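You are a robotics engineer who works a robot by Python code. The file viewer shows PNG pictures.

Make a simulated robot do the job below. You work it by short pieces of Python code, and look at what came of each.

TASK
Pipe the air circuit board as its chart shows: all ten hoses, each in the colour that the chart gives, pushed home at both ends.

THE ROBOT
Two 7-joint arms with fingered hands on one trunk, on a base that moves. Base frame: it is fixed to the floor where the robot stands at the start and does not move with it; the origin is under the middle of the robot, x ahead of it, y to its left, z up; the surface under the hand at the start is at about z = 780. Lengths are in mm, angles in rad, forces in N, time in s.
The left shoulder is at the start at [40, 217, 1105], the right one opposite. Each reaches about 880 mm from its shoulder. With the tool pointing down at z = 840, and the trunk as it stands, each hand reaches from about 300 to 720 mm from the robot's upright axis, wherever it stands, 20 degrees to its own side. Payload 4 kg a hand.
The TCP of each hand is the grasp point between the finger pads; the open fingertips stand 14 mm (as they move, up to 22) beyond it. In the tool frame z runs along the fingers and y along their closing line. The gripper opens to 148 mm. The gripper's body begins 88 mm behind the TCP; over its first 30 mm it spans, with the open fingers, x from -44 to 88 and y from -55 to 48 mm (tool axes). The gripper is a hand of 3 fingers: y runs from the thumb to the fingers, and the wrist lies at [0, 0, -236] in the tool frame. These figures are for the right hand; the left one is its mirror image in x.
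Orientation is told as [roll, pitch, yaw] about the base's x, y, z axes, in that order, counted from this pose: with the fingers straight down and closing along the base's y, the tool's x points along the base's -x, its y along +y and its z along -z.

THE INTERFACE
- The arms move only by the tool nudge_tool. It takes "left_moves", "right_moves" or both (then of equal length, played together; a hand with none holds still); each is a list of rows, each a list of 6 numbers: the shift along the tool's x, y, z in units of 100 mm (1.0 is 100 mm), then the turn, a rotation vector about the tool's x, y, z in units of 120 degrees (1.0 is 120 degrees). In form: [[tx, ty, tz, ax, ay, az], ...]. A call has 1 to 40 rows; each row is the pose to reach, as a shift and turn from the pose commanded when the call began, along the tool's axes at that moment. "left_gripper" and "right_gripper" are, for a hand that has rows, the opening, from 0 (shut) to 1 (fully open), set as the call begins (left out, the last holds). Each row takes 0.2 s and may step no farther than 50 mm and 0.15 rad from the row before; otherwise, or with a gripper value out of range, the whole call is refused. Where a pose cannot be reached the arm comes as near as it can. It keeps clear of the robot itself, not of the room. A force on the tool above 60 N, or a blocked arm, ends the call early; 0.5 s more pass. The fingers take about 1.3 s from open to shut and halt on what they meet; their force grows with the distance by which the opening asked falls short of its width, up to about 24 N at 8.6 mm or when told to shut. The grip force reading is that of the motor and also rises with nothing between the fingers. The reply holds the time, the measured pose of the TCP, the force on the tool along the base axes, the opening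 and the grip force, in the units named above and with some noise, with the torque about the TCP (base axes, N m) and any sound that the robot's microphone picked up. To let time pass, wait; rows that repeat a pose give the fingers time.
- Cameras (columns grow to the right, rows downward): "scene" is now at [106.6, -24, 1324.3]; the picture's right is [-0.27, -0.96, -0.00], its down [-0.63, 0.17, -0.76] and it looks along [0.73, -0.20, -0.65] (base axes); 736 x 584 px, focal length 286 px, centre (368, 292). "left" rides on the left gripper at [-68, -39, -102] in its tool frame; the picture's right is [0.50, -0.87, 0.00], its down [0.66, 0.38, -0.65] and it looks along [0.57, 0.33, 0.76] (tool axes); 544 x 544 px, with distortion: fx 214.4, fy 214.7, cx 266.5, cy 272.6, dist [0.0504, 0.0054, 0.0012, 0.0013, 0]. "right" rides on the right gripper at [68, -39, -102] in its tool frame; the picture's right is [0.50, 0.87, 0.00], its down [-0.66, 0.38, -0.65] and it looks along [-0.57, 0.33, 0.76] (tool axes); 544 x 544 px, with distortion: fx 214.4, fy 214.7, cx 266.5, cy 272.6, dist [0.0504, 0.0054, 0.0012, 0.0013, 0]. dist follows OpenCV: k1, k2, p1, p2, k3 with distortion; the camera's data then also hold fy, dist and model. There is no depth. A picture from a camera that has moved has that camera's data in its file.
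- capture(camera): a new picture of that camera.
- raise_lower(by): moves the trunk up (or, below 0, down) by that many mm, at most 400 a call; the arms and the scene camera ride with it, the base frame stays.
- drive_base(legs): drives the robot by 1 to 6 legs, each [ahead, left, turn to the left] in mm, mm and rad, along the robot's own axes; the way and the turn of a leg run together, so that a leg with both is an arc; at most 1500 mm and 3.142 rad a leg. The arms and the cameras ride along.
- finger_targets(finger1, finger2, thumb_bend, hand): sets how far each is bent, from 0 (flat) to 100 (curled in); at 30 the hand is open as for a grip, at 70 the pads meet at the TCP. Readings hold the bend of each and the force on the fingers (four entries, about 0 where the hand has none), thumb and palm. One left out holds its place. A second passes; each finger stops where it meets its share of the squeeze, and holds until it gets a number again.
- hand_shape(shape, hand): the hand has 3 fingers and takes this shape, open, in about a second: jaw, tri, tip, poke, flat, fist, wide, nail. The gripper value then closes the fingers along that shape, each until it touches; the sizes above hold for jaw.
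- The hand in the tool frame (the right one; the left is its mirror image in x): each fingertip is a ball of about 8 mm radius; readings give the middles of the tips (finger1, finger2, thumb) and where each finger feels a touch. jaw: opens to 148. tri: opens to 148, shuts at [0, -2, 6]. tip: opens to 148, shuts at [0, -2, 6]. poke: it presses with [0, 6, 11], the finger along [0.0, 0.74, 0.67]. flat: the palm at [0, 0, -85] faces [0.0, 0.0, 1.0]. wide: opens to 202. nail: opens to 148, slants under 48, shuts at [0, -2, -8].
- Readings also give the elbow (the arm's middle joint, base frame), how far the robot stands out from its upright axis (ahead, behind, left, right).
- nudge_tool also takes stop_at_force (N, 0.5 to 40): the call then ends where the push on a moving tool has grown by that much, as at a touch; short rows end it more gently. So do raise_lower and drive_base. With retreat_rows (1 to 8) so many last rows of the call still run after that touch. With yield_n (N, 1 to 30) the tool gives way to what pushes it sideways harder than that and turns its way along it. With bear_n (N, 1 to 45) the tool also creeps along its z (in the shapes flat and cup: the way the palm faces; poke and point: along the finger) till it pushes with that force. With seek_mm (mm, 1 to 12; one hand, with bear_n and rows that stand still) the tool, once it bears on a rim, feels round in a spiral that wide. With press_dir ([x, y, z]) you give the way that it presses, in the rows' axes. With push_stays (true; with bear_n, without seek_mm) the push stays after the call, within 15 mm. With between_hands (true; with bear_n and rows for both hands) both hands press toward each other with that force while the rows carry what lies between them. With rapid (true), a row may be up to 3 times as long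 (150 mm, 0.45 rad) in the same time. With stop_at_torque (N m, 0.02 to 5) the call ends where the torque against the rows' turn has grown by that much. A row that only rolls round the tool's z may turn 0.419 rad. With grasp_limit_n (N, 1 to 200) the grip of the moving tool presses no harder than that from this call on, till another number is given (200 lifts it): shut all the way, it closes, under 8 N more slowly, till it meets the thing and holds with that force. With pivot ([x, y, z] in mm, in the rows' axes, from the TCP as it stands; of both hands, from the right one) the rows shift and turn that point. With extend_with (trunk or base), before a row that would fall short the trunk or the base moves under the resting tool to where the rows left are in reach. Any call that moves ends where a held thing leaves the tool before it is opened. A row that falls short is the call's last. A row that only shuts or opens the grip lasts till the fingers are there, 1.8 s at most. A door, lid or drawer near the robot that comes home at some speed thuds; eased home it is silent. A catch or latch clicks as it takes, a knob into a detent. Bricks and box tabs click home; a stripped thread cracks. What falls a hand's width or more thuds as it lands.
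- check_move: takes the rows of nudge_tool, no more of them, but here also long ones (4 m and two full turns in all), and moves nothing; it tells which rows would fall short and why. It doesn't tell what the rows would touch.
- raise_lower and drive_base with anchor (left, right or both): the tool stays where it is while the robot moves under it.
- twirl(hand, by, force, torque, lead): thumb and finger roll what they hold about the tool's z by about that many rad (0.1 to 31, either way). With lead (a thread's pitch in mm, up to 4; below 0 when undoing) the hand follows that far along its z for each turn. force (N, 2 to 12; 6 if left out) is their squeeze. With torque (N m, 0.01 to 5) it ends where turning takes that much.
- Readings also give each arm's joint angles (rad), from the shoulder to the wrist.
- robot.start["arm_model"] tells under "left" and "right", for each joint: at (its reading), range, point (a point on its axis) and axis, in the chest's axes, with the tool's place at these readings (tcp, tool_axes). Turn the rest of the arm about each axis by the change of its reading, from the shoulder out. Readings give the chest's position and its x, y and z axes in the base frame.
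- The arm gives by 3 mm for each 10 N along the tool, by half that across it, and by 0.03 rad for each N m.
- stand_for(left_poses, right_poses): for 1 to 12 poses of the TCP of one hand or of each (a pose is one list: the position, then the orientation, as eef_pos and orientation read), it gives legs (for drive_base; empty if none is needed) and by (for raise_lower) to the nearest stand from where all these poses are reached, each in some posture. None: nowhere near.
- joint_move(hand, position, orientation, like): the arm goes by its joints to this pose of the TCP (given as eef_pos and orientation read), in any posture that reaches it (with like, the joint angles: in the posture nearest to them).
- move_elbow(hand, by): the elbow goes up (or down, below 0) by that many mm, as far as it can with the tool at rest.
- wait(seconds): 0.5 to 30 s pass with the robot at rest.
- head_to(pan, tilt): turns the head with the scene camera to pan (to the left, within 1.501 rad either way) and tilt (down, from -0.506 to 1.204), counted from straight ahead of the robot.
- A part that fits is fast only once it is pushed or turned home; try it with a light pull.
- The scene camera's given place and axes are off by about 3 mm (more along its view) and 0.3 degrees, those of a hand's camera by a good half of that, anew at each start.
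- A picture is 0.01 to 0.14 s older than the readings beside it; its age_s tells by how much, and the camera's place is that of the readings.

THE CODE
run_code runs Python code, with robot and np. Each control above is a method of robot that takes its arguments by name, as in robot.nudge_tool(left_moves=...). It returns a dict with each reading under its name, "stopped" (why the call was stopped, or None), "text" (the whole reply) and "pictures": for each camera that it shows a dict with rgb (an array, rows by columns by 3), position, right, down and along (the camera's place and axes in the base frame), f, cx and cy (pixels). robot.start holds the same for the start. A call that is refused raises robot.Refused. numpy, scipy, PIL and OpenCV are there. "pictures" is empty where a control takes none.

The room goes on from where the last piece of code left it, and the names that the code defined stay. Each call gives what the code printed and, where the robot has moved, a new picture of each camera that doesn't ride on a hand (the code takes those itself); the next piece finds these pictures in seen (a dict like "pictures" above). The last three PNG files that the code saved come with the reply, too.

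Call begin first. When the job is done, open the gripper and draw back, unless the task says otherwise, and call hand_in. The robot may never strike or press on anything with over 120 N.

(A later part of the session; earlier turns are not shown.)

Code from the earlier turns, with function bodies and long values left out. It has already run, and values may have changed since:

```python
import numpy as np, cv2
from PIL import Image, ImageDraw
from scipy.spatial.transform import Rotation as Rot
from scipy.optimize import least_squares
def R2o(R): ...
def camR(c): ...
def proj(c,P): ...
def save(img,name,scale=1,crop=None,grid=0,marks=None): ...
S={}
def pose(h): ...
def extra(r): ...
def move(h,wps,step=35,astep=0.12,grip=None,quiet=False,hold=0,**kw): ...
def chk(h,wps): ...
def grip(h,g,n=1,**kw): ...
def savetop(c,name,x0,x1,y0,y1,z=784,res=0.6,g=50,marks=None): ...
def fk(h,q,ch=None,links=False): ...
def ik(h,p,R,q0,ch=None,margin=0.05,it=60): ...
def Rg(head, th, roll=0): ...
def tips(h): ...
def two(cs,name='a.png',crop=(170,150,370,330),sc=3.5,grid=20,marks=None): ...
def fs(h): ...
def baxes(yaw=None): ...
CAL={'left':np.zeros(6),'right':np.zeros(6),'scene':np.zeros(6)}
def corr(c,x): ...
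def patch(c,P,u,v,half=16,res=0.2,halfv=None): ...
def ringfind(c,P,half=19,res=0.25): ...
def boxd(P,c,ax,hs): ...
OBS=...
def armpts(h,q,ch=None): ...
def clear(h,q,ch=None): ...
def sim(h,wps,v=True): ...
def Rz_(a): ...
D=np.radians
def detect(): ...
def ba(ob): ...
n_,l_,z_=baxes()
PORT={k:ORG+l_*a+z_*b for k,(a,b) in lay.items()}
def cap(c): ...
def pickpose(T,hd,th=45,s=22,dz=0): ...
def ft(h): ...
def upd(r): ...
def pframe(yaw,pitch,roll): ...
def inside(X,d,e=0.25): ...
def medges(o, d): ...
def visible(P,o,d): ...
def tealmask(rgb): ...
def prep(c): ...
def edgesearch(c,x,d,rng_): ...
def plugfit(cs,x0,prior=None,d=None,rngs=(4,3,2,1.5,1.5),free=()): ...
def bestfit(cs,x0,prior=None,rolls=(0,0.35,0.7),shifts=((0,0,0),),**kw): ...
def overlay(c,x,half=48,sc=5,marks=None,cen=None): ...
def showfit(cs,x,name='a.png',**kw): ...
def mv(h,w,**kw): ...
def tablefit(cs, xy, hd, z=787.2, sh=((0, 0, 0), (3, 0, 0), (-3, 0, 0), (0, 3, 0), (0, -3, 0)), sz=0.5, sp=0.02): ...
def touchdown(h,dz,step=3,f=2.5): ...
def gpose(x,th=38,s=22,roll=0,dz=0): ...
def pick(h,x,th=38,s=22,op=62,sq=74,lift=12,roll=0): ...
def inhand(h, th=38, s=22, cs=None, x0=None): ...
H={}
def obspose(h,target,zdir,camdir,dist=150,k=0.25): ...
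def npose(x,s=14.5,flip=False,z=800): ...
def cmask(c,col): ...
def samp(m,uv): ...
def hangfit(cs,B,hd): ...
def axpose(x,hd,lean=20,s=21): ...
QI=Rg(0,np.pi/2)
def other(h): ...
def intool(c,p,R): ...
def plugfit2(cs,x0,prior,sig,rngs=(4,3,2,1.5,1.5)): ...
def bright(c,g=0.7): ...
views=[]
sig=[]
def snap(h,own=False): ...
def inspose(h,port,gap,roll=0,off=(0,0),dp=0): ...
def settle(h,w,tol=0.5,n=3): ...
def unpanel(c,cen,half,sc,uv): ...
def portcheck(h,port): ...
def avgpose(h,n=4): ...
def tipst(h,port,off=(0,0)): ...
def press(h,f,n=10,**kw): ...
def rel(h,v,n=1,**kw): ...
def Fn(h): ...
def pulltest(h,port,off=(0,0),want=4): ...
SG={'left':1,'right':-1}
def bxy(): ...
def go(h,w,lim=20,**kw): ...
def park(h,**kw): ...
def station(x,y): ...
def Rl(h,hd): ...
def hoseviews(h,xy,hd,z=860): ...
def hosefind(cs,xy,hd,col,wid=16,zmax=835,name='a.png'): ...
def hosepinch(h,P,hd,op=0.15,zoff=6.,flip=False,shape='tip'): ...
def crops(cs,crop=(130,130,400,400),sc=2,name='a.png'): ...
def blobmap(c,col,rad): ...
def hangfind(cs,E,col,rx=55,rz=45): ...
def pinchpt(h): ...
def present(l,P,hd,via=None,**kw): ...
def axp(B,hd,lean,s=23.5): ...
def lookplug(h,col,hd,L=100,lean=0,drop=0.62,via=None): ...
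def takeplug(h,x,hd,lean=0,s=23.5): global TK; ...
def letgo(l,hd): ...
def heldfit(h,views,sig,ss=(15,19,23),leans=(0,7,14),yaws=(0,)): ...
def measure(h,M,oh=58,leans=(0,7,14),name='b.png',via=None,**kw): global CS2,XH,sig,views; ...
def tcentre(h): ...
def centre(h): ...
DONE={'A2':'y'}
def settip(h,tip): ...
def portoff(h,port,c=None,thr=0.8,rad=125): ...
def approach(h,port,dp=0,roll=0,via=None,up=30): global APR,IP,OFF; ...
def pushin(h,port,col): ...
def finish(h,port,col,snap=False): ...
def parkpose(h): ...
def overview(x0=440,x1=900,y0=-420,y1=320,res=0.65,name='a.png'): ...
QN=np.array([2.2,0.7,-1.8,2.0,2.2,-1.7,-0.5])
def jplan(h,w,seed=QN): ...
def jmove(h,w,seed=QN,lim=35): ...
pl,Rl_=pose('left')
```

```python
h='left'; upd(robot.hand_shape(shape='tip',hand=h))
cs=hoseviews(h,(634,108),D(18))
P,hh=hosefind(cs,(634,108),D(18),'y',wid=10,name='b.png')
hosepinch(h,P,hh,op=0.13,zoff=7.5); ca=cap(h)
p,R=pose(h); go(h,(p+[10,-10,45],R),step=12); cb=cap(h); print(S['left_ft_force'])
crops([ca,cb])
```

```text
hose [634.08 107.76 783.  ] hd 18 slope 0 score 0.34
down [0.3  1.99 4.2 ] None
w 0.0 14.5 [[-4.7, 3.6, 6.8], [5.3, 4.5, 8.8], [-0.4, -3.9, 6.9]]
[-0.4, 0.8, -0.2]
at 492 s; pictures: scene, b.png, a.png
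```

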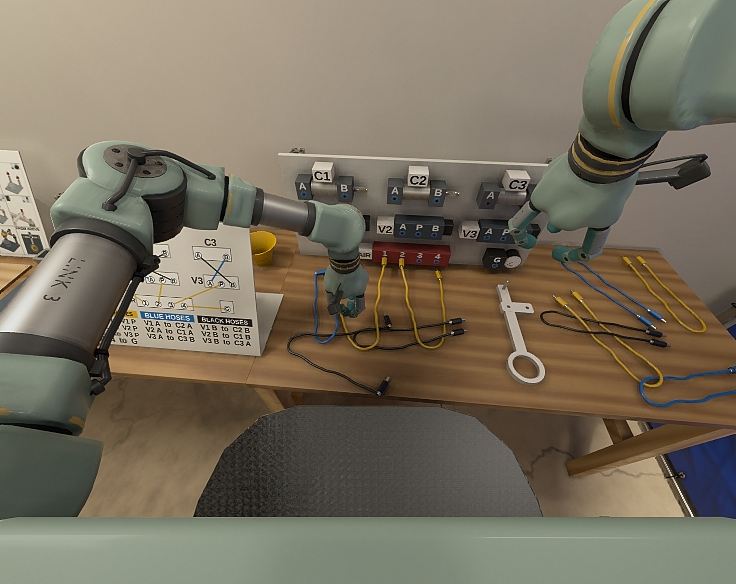

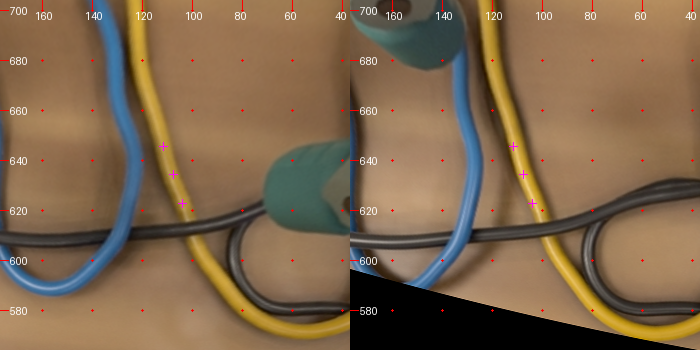

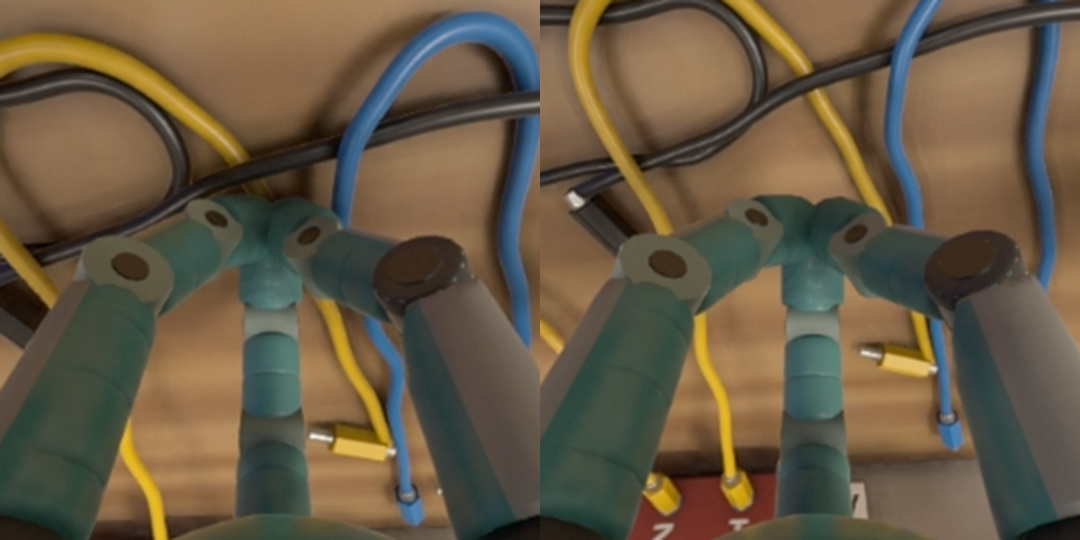

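```python
lib15=r'''
def hashose(h):
    tp=np.array(S[h+'_fingertips']); r=np.linalg.norm(tp[:,:2]-tp[:,:2].mean(0),axis=1).mean(); print('tip radius',round(r,1)); return r>7.6
def nailpick(h,xy,hd,s=13,flip=False,op=0.17,z=787.2,name='b.png'):
    if S[h+'_shape']!='nail': upd(robot.hand_shape(shape='nail',hand=h))
    d=np.array([np.cos(hd),np.sin(hd),0]); R=Rl(h,hd+(np.pi if flip else 0))
    go(h,(np.r_[xy[0],xy[1],z+45],R),grip=0.5); upd(robot.wait(seconds=0.5)); c=cap(h)
    x=tablefit([c],xy,hd,z=z,sz=1.5,sp=0.1,sh=((0,0,0),(4,0,0),(-4,0,0),(0,4,0),(0,-4,0))); i1=overlay(bright(c),x,45,4)
    d=pframe(x[3],0,0)[:,0]; R=Rl(h,x[3]+(np.pi if flip else 0)); p=np.r_[x[:2],x[2]+12]-s*d-R@np.array([0,-4.5,0])
    go(h,(p+[0,0,10],R),grip=op); go(h,(p,R)); touchdown(h,max(x[2]-787,0)*0+23 if x[2]<790 else 20); print('tips z',tips(h)[:,2])
    grip(h,0,n=8,bear_n=2.5 if x[2]<790 else 1,grasp_limit_n=5)
    p,R=pose(h); mv(h,(p+[0,0,12],R),step=6); grip(h,0,n=4,grasp_limit_n=15); ft(h); print('w',S[h+'_gripper_width'])
    Image.fromarray(np.hstack([i1,np.array(save(bright(cap(h)),None,3,(206,205,326,325)))])).save(name)
    if S[h+'_gripper_width']<8: raise RuntimeError('no plug')
    return x
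def naildrop(h,xy,hd=None,z=815,flip=False):
    p,R=pose(h); R1=R if hd is None else Rl(h,hd+(np.pi if flip else 0))
    go(h,[(np.r_[p[:2],max(z,p[2])],R),(np.r_[xy[0],xy[1],z],R1),(np.r_[xy[0],xy[1],800],R1)],step=15)
    touchdown(h,22,f=2); grip(h,0.2,n=3); p,R=pose(h); mv(h,(p+[0,0,45],R))
'''
open('lib15.py','w').write(lib15); exec(lib15)
h='left'; p,R=pose(h); go(h,[(p+[0,0,20],R),([740,100,860],Rl(h,D(-50)))])
x=nailpick(h,(774,117),D(-115),s=10)
```

```text
NOT MOVED left {'board': -5, 'chart': 78, 'table': 117, 'arm': 284} [0.55 0.  ]
Traceback (most recent call last):
  File "code73", line 24, in <module>
    x=nailpick(h,(774,117),D(-115),s=10)
RuntimeError: clearance
at 499 s; pictures: scene
```

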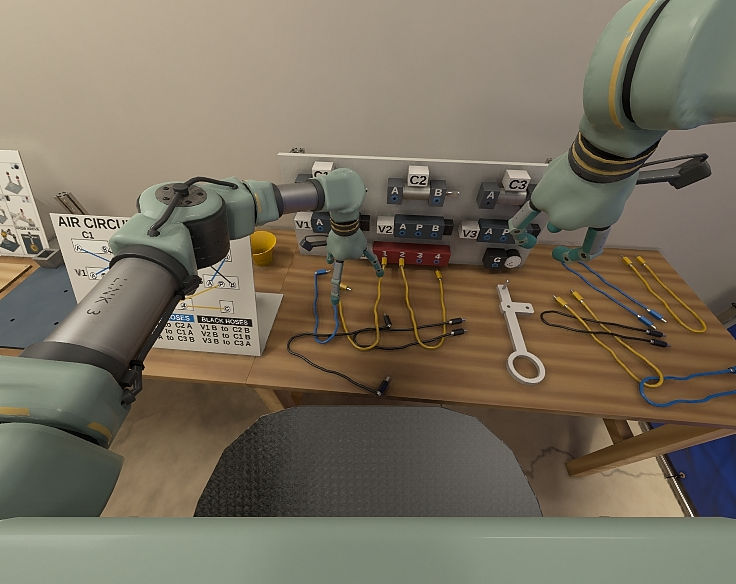

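```python
x=nailpick(h,(774,117),D(-115),s=10,flip=True)
naildrop(h,(745,62),z=805)
park(h); s=overview(520,880,-120,260,res=0.6)
```

```text
plug [764.98 105.44 787.6 ] [-117.26    0.61   36.33] 0.66
tips z [786.03 787.17 787.6 ]
t 511.7 [74.0, 74.0, 59.0] [[-7.8, 7.0, -10.0], [7.2, 7.4, -9.6], [-0.2, -15.9, -8.1]] [10.4, 9.4, 0.0] touch [[-4.4, 2.0, -3.4], [5.1, 2.2, -2.8], [2.5, -10.3, -3.7]] F [0.2, 0.3, -0.1]
w 11.5
at 524 s; pictures: scene, b.png, a.png
```

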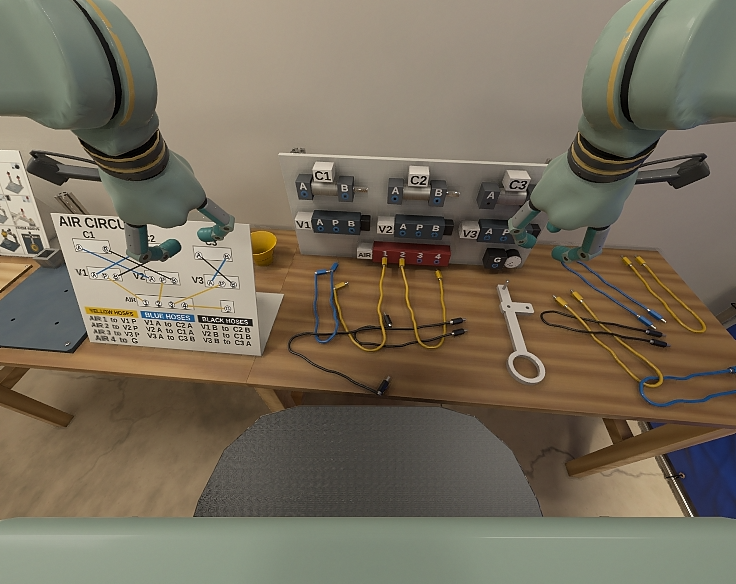

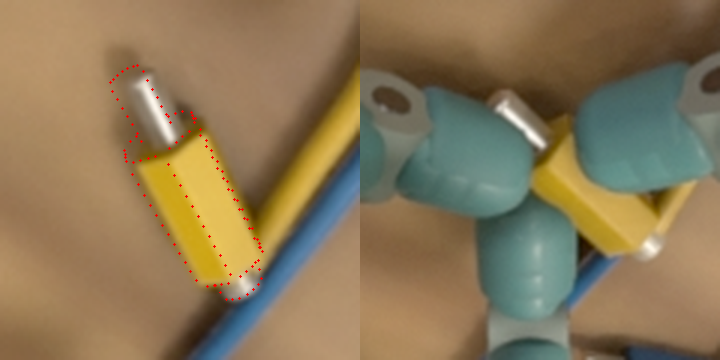

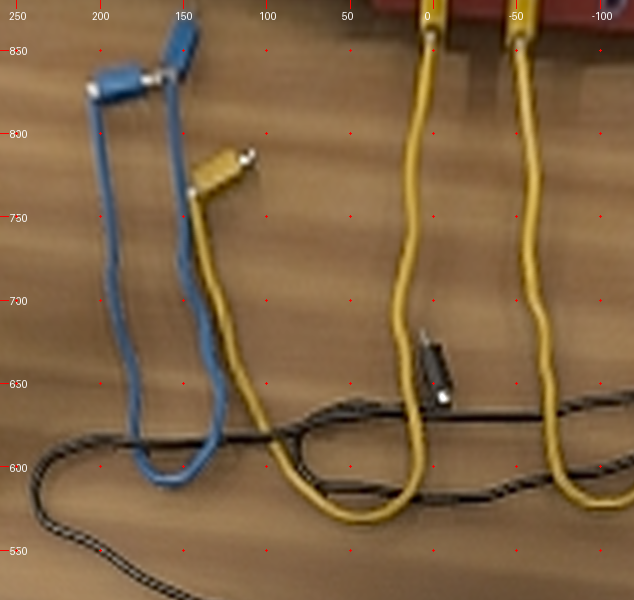

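```python
def grabhose(h,xy,hd,col,wid=12,op=0.14,zoff=7.5,flip=False,shape='tip',lift=(5,0,45),zmax=835,vz=860):
    if S[h+'_shape']!='tip': upd(robot.hand_shape(shape='tip',hand=h))
    cs=hoseviews(h,xy,hd,z=vz)
    P,hh=hosefind(cs,xy,hd,col,wid=wid,name=None,zmax=zmax)
    d=np.array([np.cos(hh),np.sin(hh),0])
    ims=[np.array(savetop(bright(c,0.8),None,int(P[0])-60,int(P[0])+60,int(P[1])-60,int(P[1])+60,z=P[2],res=0.4,g=20,marks=[P,P+12*d,P-12*d]))[:300,:300] for c in cs]
    Image.fromarray(np.hstack(ims)).save('b.png')
    hosepinch(h,P,hh,op=op,zoff=zoff,flip=flip,shape=shape)
    p,R=pose(h); go(h,(p+np.array(lift),R),step=12); cb=cap(h); ok=hashose(h); print(S[h+'_ft_force'])
    Image.fromarray(np.hstack(ims+[np.array(save(bright(cb,0.8),None,1.25,(146,130,386,370)))])).save('b.png')
    if not ok: raise RuntimeError('no hose')
    return P,hh
def hoseviews(h,xy,hd,z=860,ks=(-25,55)):
    d=np.array([np.cos(hd),np.sin(hd),0]); lat=np.array([-d[1],d[0],0]); P=np.r_[xy[0],xy[1],z]; R=Rl(h,hd); cs=[]
    p,_=pose(h)
    if h=='left' and xy[1]>160: ks=(10,85)
    for i,k in enumerate(ks):
        w=(P+lat*k*-SG[h]+d*25,R)
        go(h,[(w[0]+[0,0,70],R),w] if i==0 and p[2]>z+90 else w,grip=0.7); upd(robot.wait(seconds=0.5)); cs.append(cap(h))
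    return cs
go('left',([600,150,1050],Rl('left',0)))
P,hh=grabhose('left',(705,191),D(5),'b')
```

```text
hose [704.87 192.49 783.  ] hd 5 slope 0 score 0.28
down [ 1.47 -1.21 -1.5 ] [[-12.6, 10.9, 15.2], [13.8, 9.3, 14.0], None]
w 0.0 15.7 [[-4.6, 3.4, 6.0], [4.1, 4.9, 5.9], [-0.3, -6.8, 6.3]]
tip radius 5.9
[0.4, -0.2, -0.5]
Traceback (most recent call last):
  File "code75", line 23, in <module>
    P,hh=grabhose('left',(705,191),D(5),'b')
         ~~~~~~~~^^^^^^^^^^^^^^^^^^^^^^^^^^^
  File "code75", line 12, in grabhose
    if not ok: raise RuntimeError('no hose')
               ^^^^^^^^^^^^^^^^^^^^^^^^^^^^^
RuntimeError: no hose
at 540 s; pictures: scene, b.png
```

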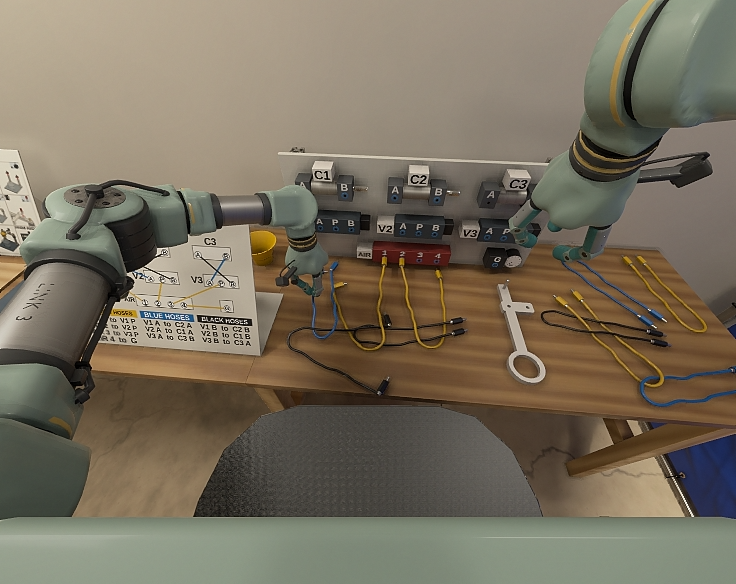

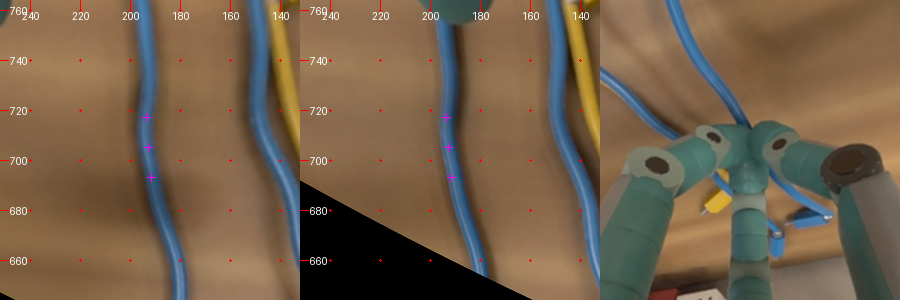

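```python
h='left'; ca=cap(h); p,R=pose(h); go(h,(p+[-10,-10,25],R),step=10); cb=cap(h); print(S['left_fingertips'],S['left_gripper_force'])
Image.fromarray(np.hstack([np.array(save(c,None,2,(130,130,400,400))) for c in (ca,cb)]+[np.array(save(cap('scene'),None,4,(260,235,395,370)))])).save('a.png')
```

```text
[[-4.2, 3.1, 6.1], [4.2, 4.0, 7.0], [-0.3, -6.8, 6.3]] 14.9
at 542 s; pictures: scene, a.png
```

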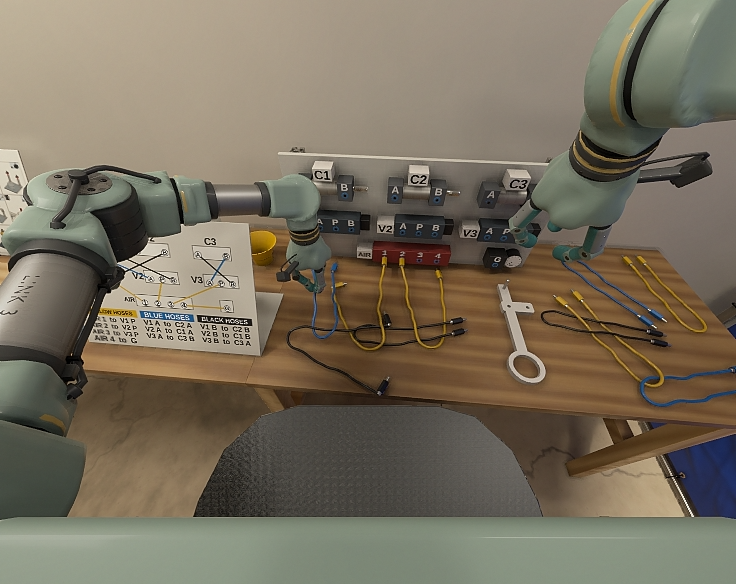

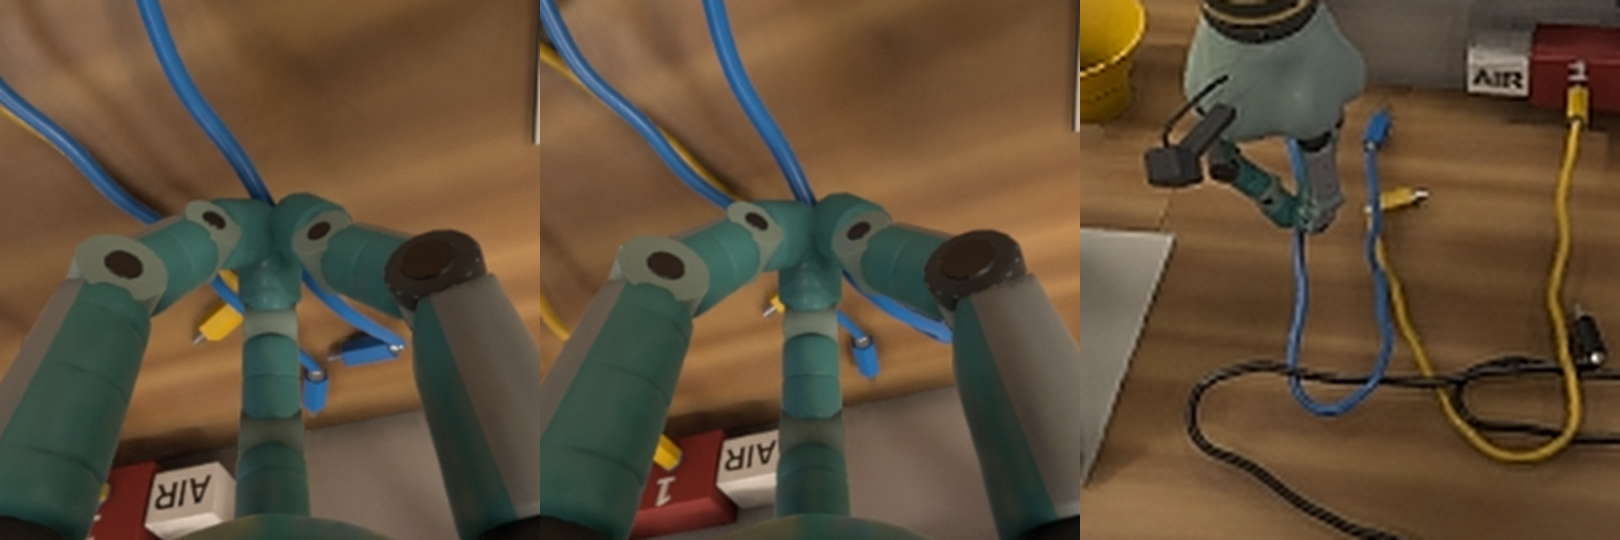

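```python
present('left',(650,150,915),D(-95))
x,hd=lookplug('right','b',D(-78),L=120,lean=12)
```

```text
lifter F [-0.26, -0.23, -0.62]
blob [691.28  47.29 845.39] 0.23
hang [691.04  46.29 838.48] [-0.  0. -1.] 0.74
rel [  37.71 -102.42  -63.4 ] hd -70
at 553 s; pictures: scene, a.png
```

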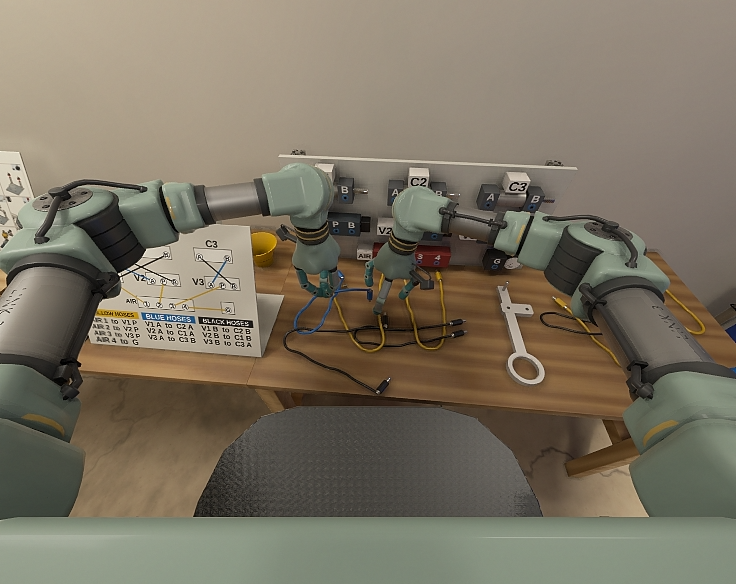

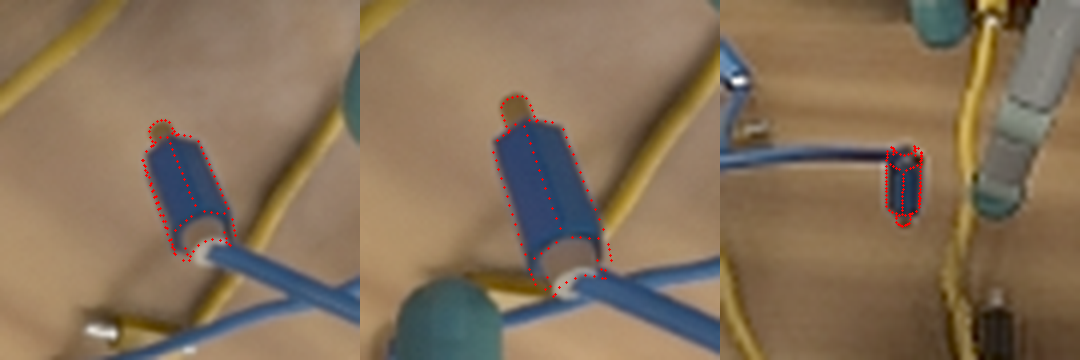

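```python
lib16=r'''
def takeplug(h,x,hd,lean=8,s=23.5):
    B=x[:3]-14.6*pframe(*x[3:6])[:,0]; p,R=axp(B,hd,lean,s)
    go(h,(p-R[:,2]*48,R),grip=0.27); go(h,(p-R[:,2]*24,R),step=12); upd(robot.wait(seconds=0.5))
    c1=cap(h); x2=hangfit([c1,cap('scene')],B,hd); B2=x2[:3]-14.6*pframe(*x2[3:6])[:,0]
    if np.linalg.norm(B2-B)<7: B=(B+B2)/2
    else: print('!! moved?',B2-B); Image.fromarray(overlay(bright(c1),x2)).save('a.png'); raise RuntimeError('check')
    p,R=axp(B,hd,lean,s); go(h,(p,R),step=8)
    for k in range(3):
        upd(robot.wait(seconds=1.)); c2=cap(h); B0=B.copy()
        x0=np.r_[B-[0,0,14.6],hd,D(-89),0]
        x2,sc=bestfit([c2],x0,prior=lambda x:np.r_[pframe(*x[3:6])[:2,0]/0.03,(x[2]-x0[2])/0.7],shifts=((0,0,0),(0,3,0),(0,-3,0),(0,0,3),(0,0,-3)),rolls=(0,0.5))
        B=x2[:3]-14.6*pframe(*x2[3:6])[:,0]; p2,_=axp(B,hd,lean,s); e=p2-pose(h)[0]; print('recentre',e,round(sc,2))
        if 1.0<np.linalg.norm(e)<9: rel(h,e)
        grip(h,0,n=6,grasp_limit_n=8); grip(h,0,n=5,grasp_limit_n=200)
        try: tc,rad=tcentre(h)
        except Exception: tc,rad=np.array([9,9,9.]),0
        print('w',S[h+'_gripper_width'],S[h+'_finger forces'][:2],'centre',tc,round(rad,1))
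        TK=[overlay(bright(c2),x2,40,3.5),np.array(save(bright(cap(h)),None,3.5,(226,200,306,280)))]
        Image.fromarray(np.hstack(TK)).save('a.png')
        if 9.8<S[h+'_gripper_width']<14.5 and min(S[h+'_finger forces'][:2])>12 and np.linalg.norm(tc[:2])<3: return
        grip(h,0.27,n=3)
    raise RuntimeError('bad grip')
def measure(h,M,oh=58,leans=(-3,3,9),name='b.png',via=None,**kw):
    global views,sig,XH,CS2
    l=other(h); oh=SG[h]*np.radians(oh); M=np.array(M,float); start=pose(l)
    if S[l+'_shape']!='fist': upd(robot.hand_shape(shape='fist',hand=l))
    go(h,(M,Rg(oh,D(-10))),step=20)
    wo=obspose(l,M-[0,0,10],[np.cos(oh),np.sin(oh),-0.45],[-np.sin(oh)*SG[h],np.cos(oh)*SG[h],0.3],dist=190,k=0.1)
    back=-np.array([np.cos(oh),np.sin(oh),0]); w1=(wo[0]+back*40+[0,0,30],wo[1])
    go(l,(via or [])+[w1,wo])
    views=[];sig=[]
    def snap(own=False):
        upd(robot.wait(seconds=0.5)); p,R=pose(h)
        views.append(intool(cap(l),p,R)); sig.append(1.5)
        if own: views.append(intool(cap(h),p,R)); sig.append(0.4)
    snap()
    go(h,[(M,Rg(oh*0.3,D(30))),(M+[-8,0,-8],Rg(oh-SG[h]*D(80),D(78)))],step=20); snap(True)
    XH,CS2=heldfit(h,views,sig,leans=leans,**kw)
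    Image.fromarray(np.hstack([overlay(bright(c),XH,26,6,cen=XH[:3]-2*pframe(*XH[3:6])[:,0]) for c in CS2])).save(name)
    print(l,S[l+'_joint angles'])
    go(l,[w1,(start[0]+back*20+[0,0,40],start[1])])
'''
open('lib16.py','w').write(lib16); exec(lib16)
takeplug('right',x,D(-72),lean=8)
letgo('left',hd)
measure('right',(690,25,915))
park('left')
```

```text
hang [689.51  45.95 839.51] [ 0.01  0.02 -1.  ] 0.69
recentre [0.93 0.93 0.57] 0.72
w 10.2 [21.5, 22.1] centre [1.81 0.9  5.27] 6.5
NOT MOVED left {'board': 122, 'chart': -8, 'table': 147, 'arm': 113} [0.14 0.  ]
Traceback (most recent call last):
  File "code78", line 48, in <module>
    measure('right',(690,25,915))
    ~~~~~~~^^^^^^^^^^^^^^^^^^^^^^
RuntimeError: clearance
at 568 s; pictures: scene, a.png
```

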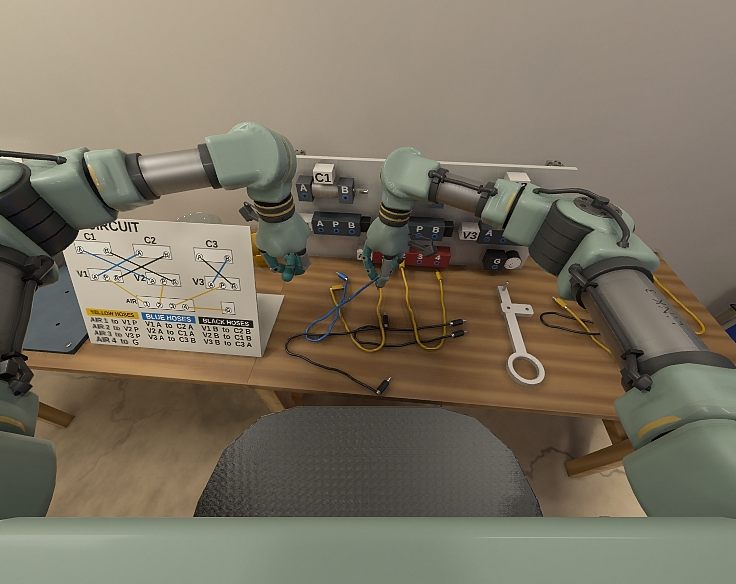

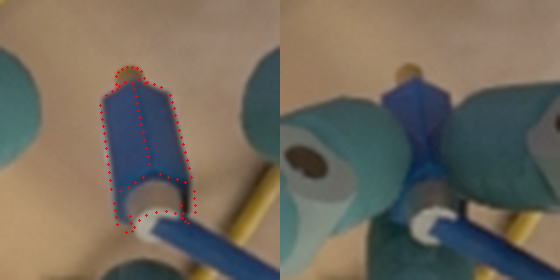

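```python
pl,Rl_=pose('left'); print(pl,clear('left',S['left_joint angles']))
go('left',([570,150,1010],Rl_),lim=5)
measure('right',(700,10,915),oh=45)
park('left')
```

```text
[631.7 199.3 975. ] {'board': 167, 'chart': 30, 'table': 263, 'arm': 114}
top [(np.float64(0.64), [1.4, -3.1, 39.4]), (np.float64(0.64), [1.2, -2.9, 39.7]), (np.float64(0.54), [1.6, -3.3, 40.3])]
held: s 22.3 yaw -0.3 pitch 6.1 score 0.64 shifts [-0.17 -0.93 -1.79  0.95  0.17  0.09] tip [ 1.37 -3.03 39.18]
left [1.773, 0.572, -2.491, 2.066, -0.361, -0.819, -2.972]
at 592 s; pictures: scene, b.png
```

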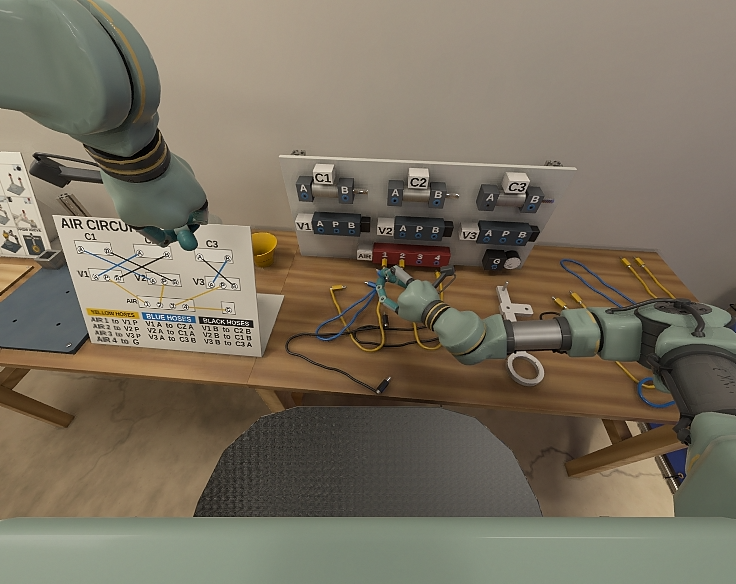

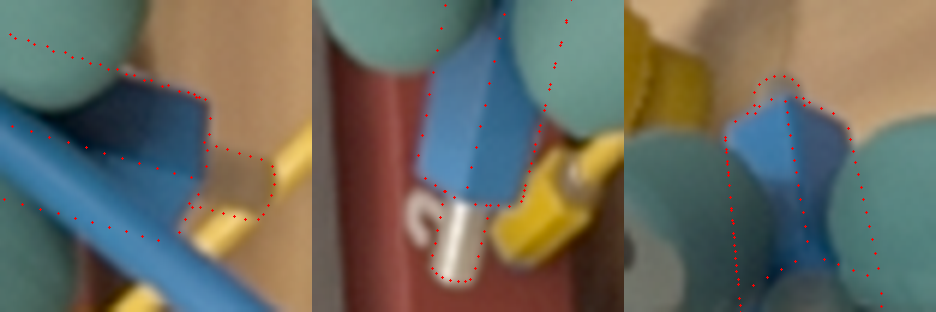

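```python
h='right'
station(130,130); print(clear('left',S['left_joint angles']))
w=inspose(h,'V1A',-12); print(chk(h,w)); sim(h,w)
approach(h,'V1A',dp=0,up=10)
ok=pushin(h,'V1A','b')
```

```text
base [129.2 129. ] -0.002 
{'board': 345, 'chart': 224, 'table': 408, 'arm': 303}
every row is in reach
right fingertips at the last pose, as now bent (base frame): [[841.0, 171.0, 910.0], [842.0, 191.0, 911.0], [843.0, 182.0, 927.0]]
sim q [ 1.03 -0.03 -1.51  1.16 -0.02 -1.52 -1.  ] err [0.24 0.  ] {'board': 90, 'chart': 41, 'table': 102, 'arm': 240}
portoff [ 0.52 -1.61] sd [0.13 0.1 ] 4
portoff [-0.46 -1.34] sd [0.13 0.23] 3
tip depth -3.2 lat 1.0 z -0.8 F(n,l,z) [-0.28 -0.23 -0.47]
portoff [-0.39 -1.36] sd [0.12 0.25] 3
tip depth -3.0 lat 0.9 z -0.5 F(n,l,z) [-0.12  0.3   0.  ]
tip depth -3.1 lat -0.5 z 1.1 F(n,l,z) [-2.61  0.71  0.02]
on the rim
at 604 s; pictures: scene, a.png
```

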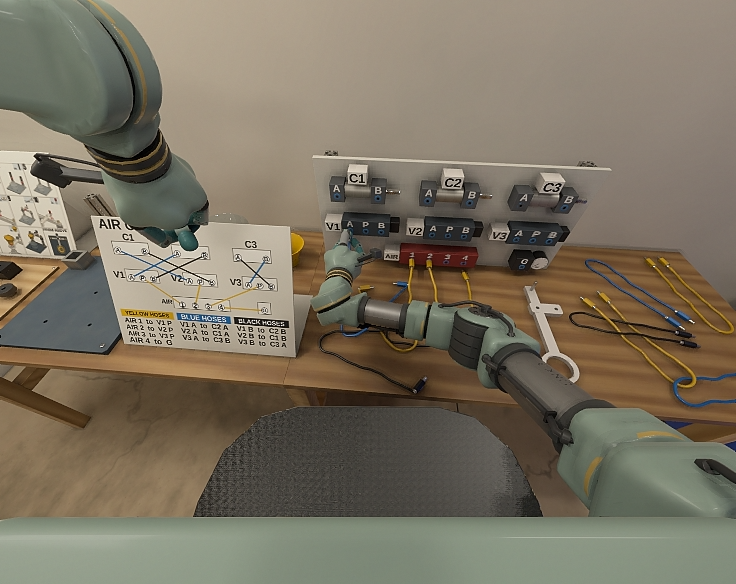

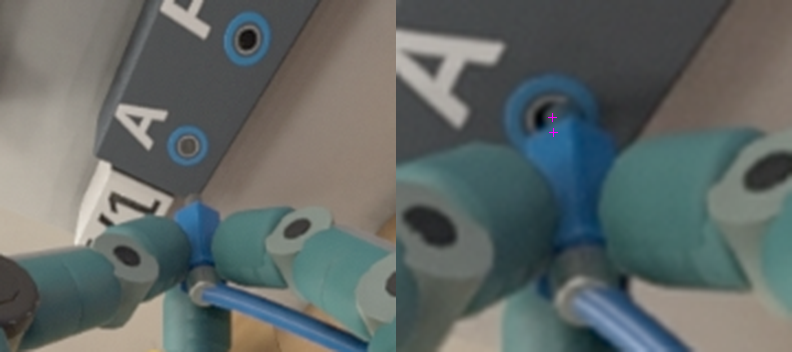

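```python
def ownfit(h,c=None,ds=1.0,show=None):
    c=c or cap(h); p,R=pose(h); v=intool(c,p,R); cen=QI@centre(h); o,a=H[h]; s0=(o-centre(h))@a; a0=QI@a; out=[]
    def prior(x):
        a=pframe(*x[3:6])[:,0]; v=x[:3]-cen; return np.r_[(v-a*(v@a))/0.4,(v@a-s0)/ds]
    y0,p0=np.arctan2(a0[1],a0[0]),np.arcsin(a0[2])
    for yw,pt in ((y0,p0),(0,0),(y0+.06,p0/2),(y0-.06,p0/2),(0,-.06)):
        for r in (0,.35,.7):
            out.append(plugfit2([v],np.r_[cen+s0*pframe(yw,pt,0)[:,0],yw,pt,r],prior,[.3],rngs=(3,2,1.5)))
    out.sort(key=lambda o:-o[1]); x,sc,cs=out[0]; a=pframe(*x[3:6])[:,0]
    print('own',[(round(float(o[1]),2),np.round(QI.T@(o[0][:3]+12*pframe(*o[0][3:6])[:,0]),1).tolist()) for o in out[:3]],'was',H[h][0]+12*H[h][1])
    return (QI.T@x[:3],QI.T@a),sc,overlay(bright(cs[0]),x,30,6,cen=x[:3]-6*a)
rel(h,-n_*12,3); upd(robot.wait(seconds=0.5)); ft(h)
Hn,sc,im=ownfit(h); Hn2,sc2,im2=ownfit(h,ds=5)
Image.fromarray(np.hstack([im,im2])).save('a.png')
```

```text
t 606.6 [68.0, 69.0, 67.0] [[11.5, 7.1, 5.4], [-9.4, 4.0, 4.9], [0.2, -10.3, 4.8]] [22.5, 21.8, 0.0] touch [[7.5, 4.2, 5.2], [-5.4, 3.6, 5.4], [-0.7, -5.7, 5.1]] F [0.5, -0.2, 0.5]
own [(0.6, [1.7, -2.6, 40.0]), (0.59, [2.3, -2.9, 39.4]), (0.59, [2.1, -2.7, 39.7])] was [ 1.37 -3.03 39.18]
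own [(0.6, [1.7, -2.6, 40.3]), (0.6, [2.2, -2.8, 39.6]), (0.59, [2.0, -2.9, 39.9])] was [ 1.37 -3.03 39.18]
at 607 s; pictures: scene, a.png
```

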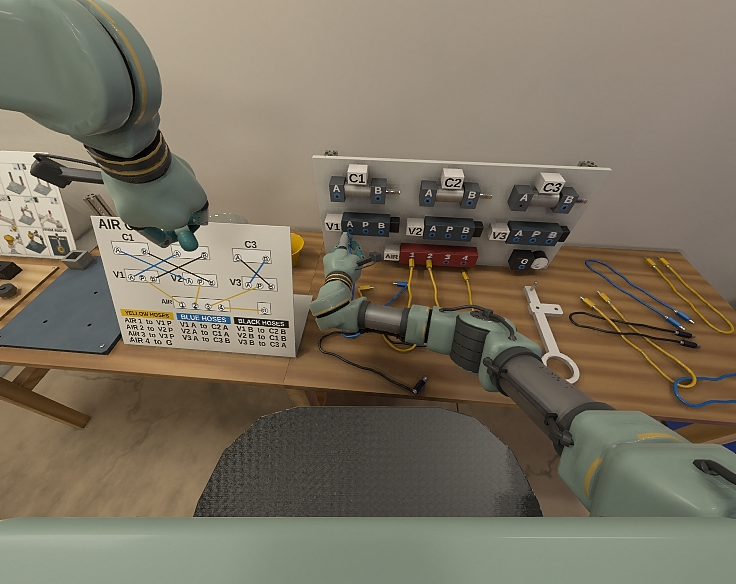

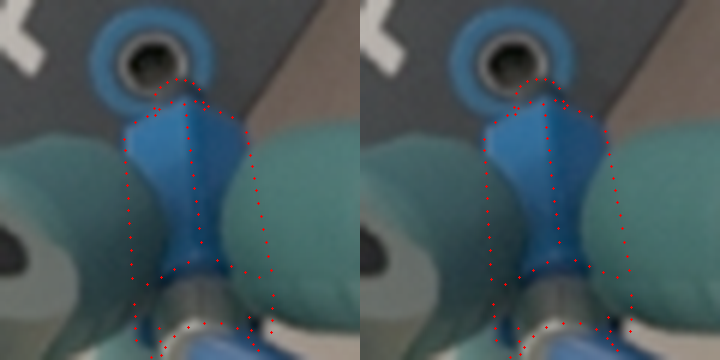

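```python
lib17=r'''
RAW0=dict(PORT)
def portoff3(h,port,c=None,thr=0.8,rad=135,t0=np.zeros(3),sn=2.5):
    c=c or cap(h); ob=[]
    for k,P in PORT.items():
        if np.linalg.norm(P-PORT[port])>rad or k=='C3A' or k in DONE: continue
        q=ringfind(c,P+t0,half=16)
        if q and q[1]>thr: ob.append((k,q[0],2. if k==port else 1.))
    if not ob: print('no rings'); return None
    f=lambda t: np.r_[np.concatenate([(proj(c,PORT[k]+t)-uv)*w/0.35 for k,uv,w in ob]),(t-t0)@n_/sn]
    s=least_squares(f,t0); t=s.x
    print('off3 n,l,z',np.array([t@n_,t@l_,t[2]]),[o[0] for o in ob],'res',round(float(np.abs(s.fun[:-1]).mean()*0.35),2)); return t
def tipw(h):
    p,R=pose(h); return p+R@(H[h][0]+12*H[h][1])
def tipst(h,port,off=None):
    v=tipw(h)-PORT[port]-OFF; F=np.array(S.get(h+'_mean force',S[h+'_ft_force']))
    print('tip depth %.1f lat %.1f z %.1f'%(v@n_,v@l_,v[2]),'F',np.round([F@n_,F@l_,F[2]],1)); return v@n_
def align(h,port,gap=4,n=3):
    global OFF,APR
    for i in range(n):
        upd(robot.wait(seconds=0.5)); c=cap(h); o=portoff3(h,port,c,thr=0.83,t0=OFF,sn=1.)
        if o is not None: OFF=o
        tipst(h,port); e=PORT[port]+OFF-n_*gap-tipw(h); el=e-n_*(e@n_)
        if (np.linalg.norm(el)<0.6 and abs(e@n_)<2.5) or i==n-1 or (o is None and i>0): break
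        rel(h,e*0.9,2)
    return np.array(save(bright(c),None,4.4,(226,195,316,275),marks=proj(c,[tipw(h),PORT[port]+OFF])))
def approach(h,port,dp=0,roll=0,via=None,up=30,g0=42):
    global OFF,IP,APR
    IP=dict(dp=np.radians(dp),roll=np.radians(roll))
    w=inspose(h,port,g0,**IP)
    go(h,(via or [])+[(w[0]+[0,0,up]-n_*10,w[1])],step=20,lim=12)
    r=move(h,w,step=8,stop_at_force=4,quiet=True)
    if r['stopped']: raise RuntimeError('touched')
    upd(robot.wait(seconds=0.5)); c0=cap(h); o=portoff3(h,port,c0); OFF=np.zeros(3) if o is None else o
    Hn,sc,im=ownfit(h,c0); d=np.linalg.norm(Hn[0]+12*Hn[1]-H[h][0]-12*H[h][1])
    if sc>0.5 and d<3.5: H[h]=Hn
    r=move(h,inspose(h,PORT[port]+OFF,5,**IP),step=8,stop_at_force=4,quiet=True)
    if r['stopped']: raise RuntimeError('touched')
    APR=[cv2.resize(im,(352,352)),align(h,port,4.5)]
def pushin(h,port,col):
    r=rel(h,n_*15,10,stop_at_force=6); upd(robot.wait(seconds=0.5)); d=tipst(h,port)
    if d<3:
        print('on the rim'); Image.fromarray(np.hstack(APR)).save('a.png'); return False
    return finish(h,port,col)
'''
open('lib17.py','w').write(lib17); exec(lib17)
H[h]=Hn; OFF=portoff3(h,'V1A')
APR=[align(h,'V1A',5)]
ok=pushin(h,'V1A','b')
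```

```text
off3 n,l,z [-1.56  0.49 -1.16] ['V1P', 'V1B', 'C1A'] res 0.24
off3 n,l,z [-1.59  0.54 -1.11] ['V1P', 'V1B', 'C1A'] res 0.23
tip depth -10.6 lat -1.7 z -1.8 F [-0.1  0.3 -0. ]
off3 n,l,z [-0.54  0.61 -0.27] ['V1P', 'V1B', 'C1A'] res 0.17
tip depth -6.2 lat -1.5 z -1.6 F [ 0.4 -0.2  0.2]
off3 n,l,z [ 0.12  0.05 -0.31] ['V1P', 'V1B', 'C1A'] res 0.17
tip depth -5.9 lat 1.3 z 1.3 F [ 0.1  0.1 -0.1]
tip depth 5.2 lat 1.2 z 1.4 F [-2.1 -0.4 -2.2]
press 17 right joints allow a turn about the tool's z of: [3.142, -2.793]
tip depth 8.0 lat 1.6 z 0.4 F [-13.9  -2.1  -1.5]
press 22  heard: snap
tip depth 11.0 lat 2.1 z 0.6 F [-19.4  -3.2  -1.7]
tip depth 10.7 lat 2.0 z 0.6 F [-15.9  -3.3  -2.6]
tip depth 12.6 lat 0.7 z 0.3 F [-7.1 -1.3 -2.3]
tip depth 12.1 lat 0.3 z 0.4 F [-0.3 -0.3 -2. ]
tip depth 10.9 lat 0.7 z 0.7 F [ 3.2  0.1 -1.5]
pull ok True
at 633 s; pictures: scene, a.png
```

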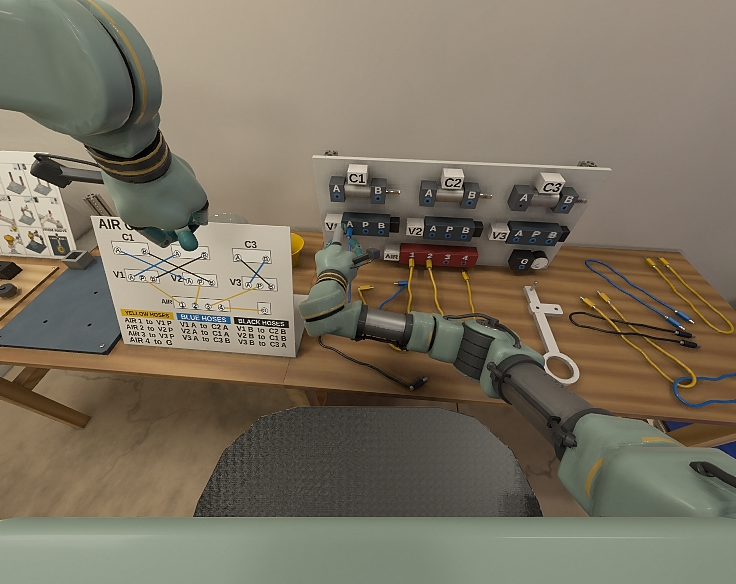

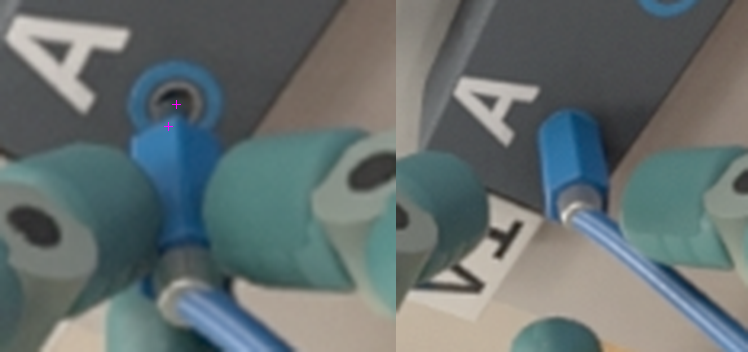

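```python
h='right'; Q=[]
def raw(h): return robot.capture(camera=h)['pictures'][h]
for dv in ([0,0,10],[-10,0,0],[0,-10,10],[0,-10,10],[-10,0,10]):
    rel(h,dv); upd(robot.wait(seconds=0.5)); c=raw(h); p,R=pose(h)
    print(R.T@(c['position']-p),np.round(Rot.from_matrix(R.T@camR(c)).as_rotvec(),4).tolist(),p)
park('right'); station(130,50); s=overview(440,880,-260,320,res=0.6)
```

```text
[  69.02  -39.08 -101.89] [-0.6457, -0.3727, 1.0022] [766.6 190.4 974. ]
[  67.93  -39.86 -102.16] [-0.6442, -0.3724, 1.0015] [756.6 189.2 974.2]
[  67.08  -38.63 -101.49] [-0.6471, -0.3717, 1.0011] [755.8 179.5 984.2]
[  68.78  -38.54 -101.35] [-0.6454, -0.3718, 1.001] [756.2 169.8 995. ]
[  67.82  -39.21 -100.69] [-0.6464, -0.3719, 1.0016] [ 745.5  169.6 1005.1]
base [130.2  51.9] 0.0
at 649 s; pictures: scene, a.png
```

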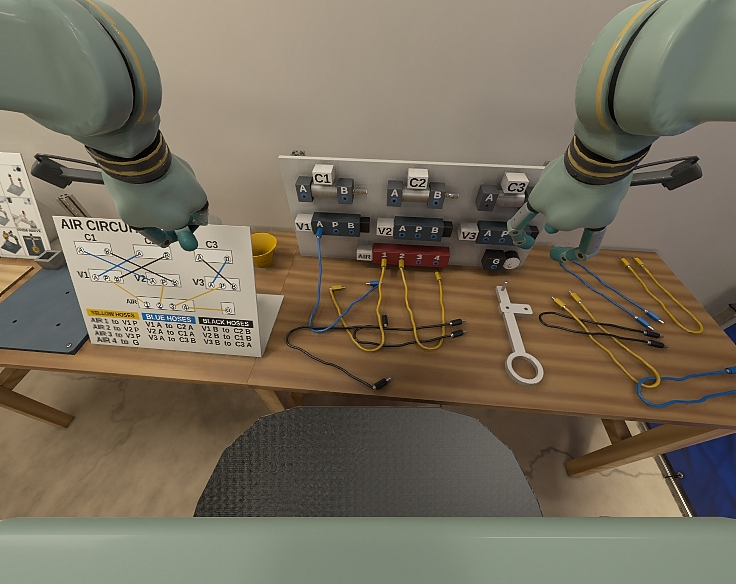

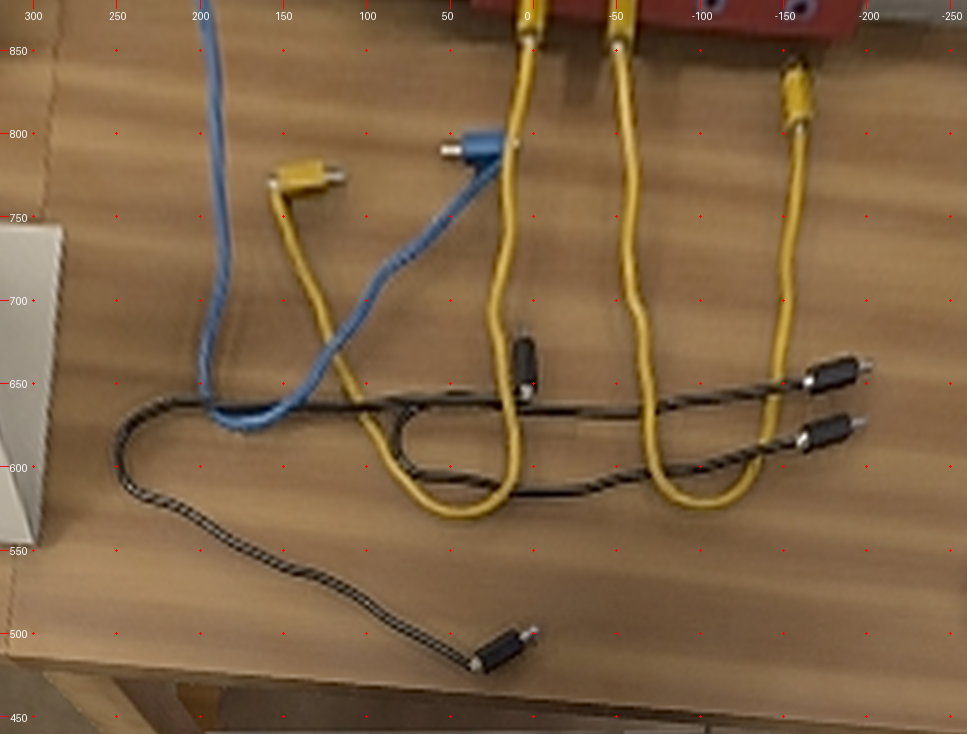

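```python
lib18=r'''
_Rm=Rot.from_rotvec([-0.6457,-0.372,1.0015]).as_matrix(); _Mx=np.diag([-1.,1,1])
MOUNT={}
for _h,_p,_R in (('right',np.array([68.1,-39.1,-101.6]),_Rm),('left',np.array([-68.1,-39.1,-101.6]),_Mx@_Rm@_Mx)):
    _c=corr(dict(position=_p,right=_R[:,0],down=_R[:,1],along=_R[:,2]),CAL[_h]); MOUNT[_h]=(_c['position'],camR(_c))
def campose(h,c):
    R=camR(c)@MOUNT[h][1].T; return c['position']-R@MOUNT[h][0],R
def cap(h):
    c=corr(robot.capture(camera=h)['pictures'][h],CAL[h]); c['cam']=h; return c
_intool=globals().get('_intool',intool)
def intool(c,p,R):
    if c.get('cam') in MOUNT:
        p2,R2=campose(c['cam'],c)
        if np.linalg.norm(p2-p)<6: p,R=p2,R2
    return _intool(c,p,R)
def align(h,port,gap=4,n=4):
    global OFF,APR
    for i in range(n):
        upd(robot.wait(seconds=0.5)); c=cap(h); o=portoff3(h,port,c,thr=0.83,t0=OFF,sn=1.)
        if o is not None: OFF=o
        p,R=campose(h,c); T=p+R@(H[h][0]+12*H[h][1])
        if o is None: T=(T+tipw(h))/2
        e=PORT[port]+OFF-n_*gap-T; el=e-n_*(e@n_); print('  err n,l,z',np.array([e@n_,e@l_,e[2]]))
        if (np.linalg.norm(el)<0.55 and abs(e@n_)<2.5) or i==n-1 or (o is None and i>0): break
        rel(h,e*(0.9 if i==0 else 0.7),2)
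    return np.array(save(bright(c),None,4.4,(226,195,316,275),marks=proj(c,[T,PORT[port]+OFF])))
def hashose(h): return True
'''
open('lib18.py','w').write(lib18); exec(lib18)
for h in ('left','right'):
    c=cap(h); print(campose(h,c)[0]-pose(h)[0],Rot.from_matrix(campose(h,c)[1].T@pose(h)[1]).as_rotvec()*1000)
go('left',([600,150,1050],Rl('left',0)))
P,hh=grabhose('left',(697,132),D(20),'y',wid=8,lift=(10,0,50))
```

```text
[ 1.04 -0.47  0.32] [ 0.39 -1.3  -1.97]
[ 0.34 -1.33  0.7 ] [-3.47 -1.   -0.7 ]
hose [697.94 129.42 785.  ] hd 20 slope 0 score 0.53
down [ 0.03  0.1  -0.2 ] [None, [15.6, 5.9, 15.3], None]
w 0.0 15.1 [[-8.4, 5.8, 8.4], [7.4, 4.7, 7.4], [-0.8, -8.9, 6.6]]
[0.4, -0.6, 0.0]
at 667 s; pictures: scene, b.png
```

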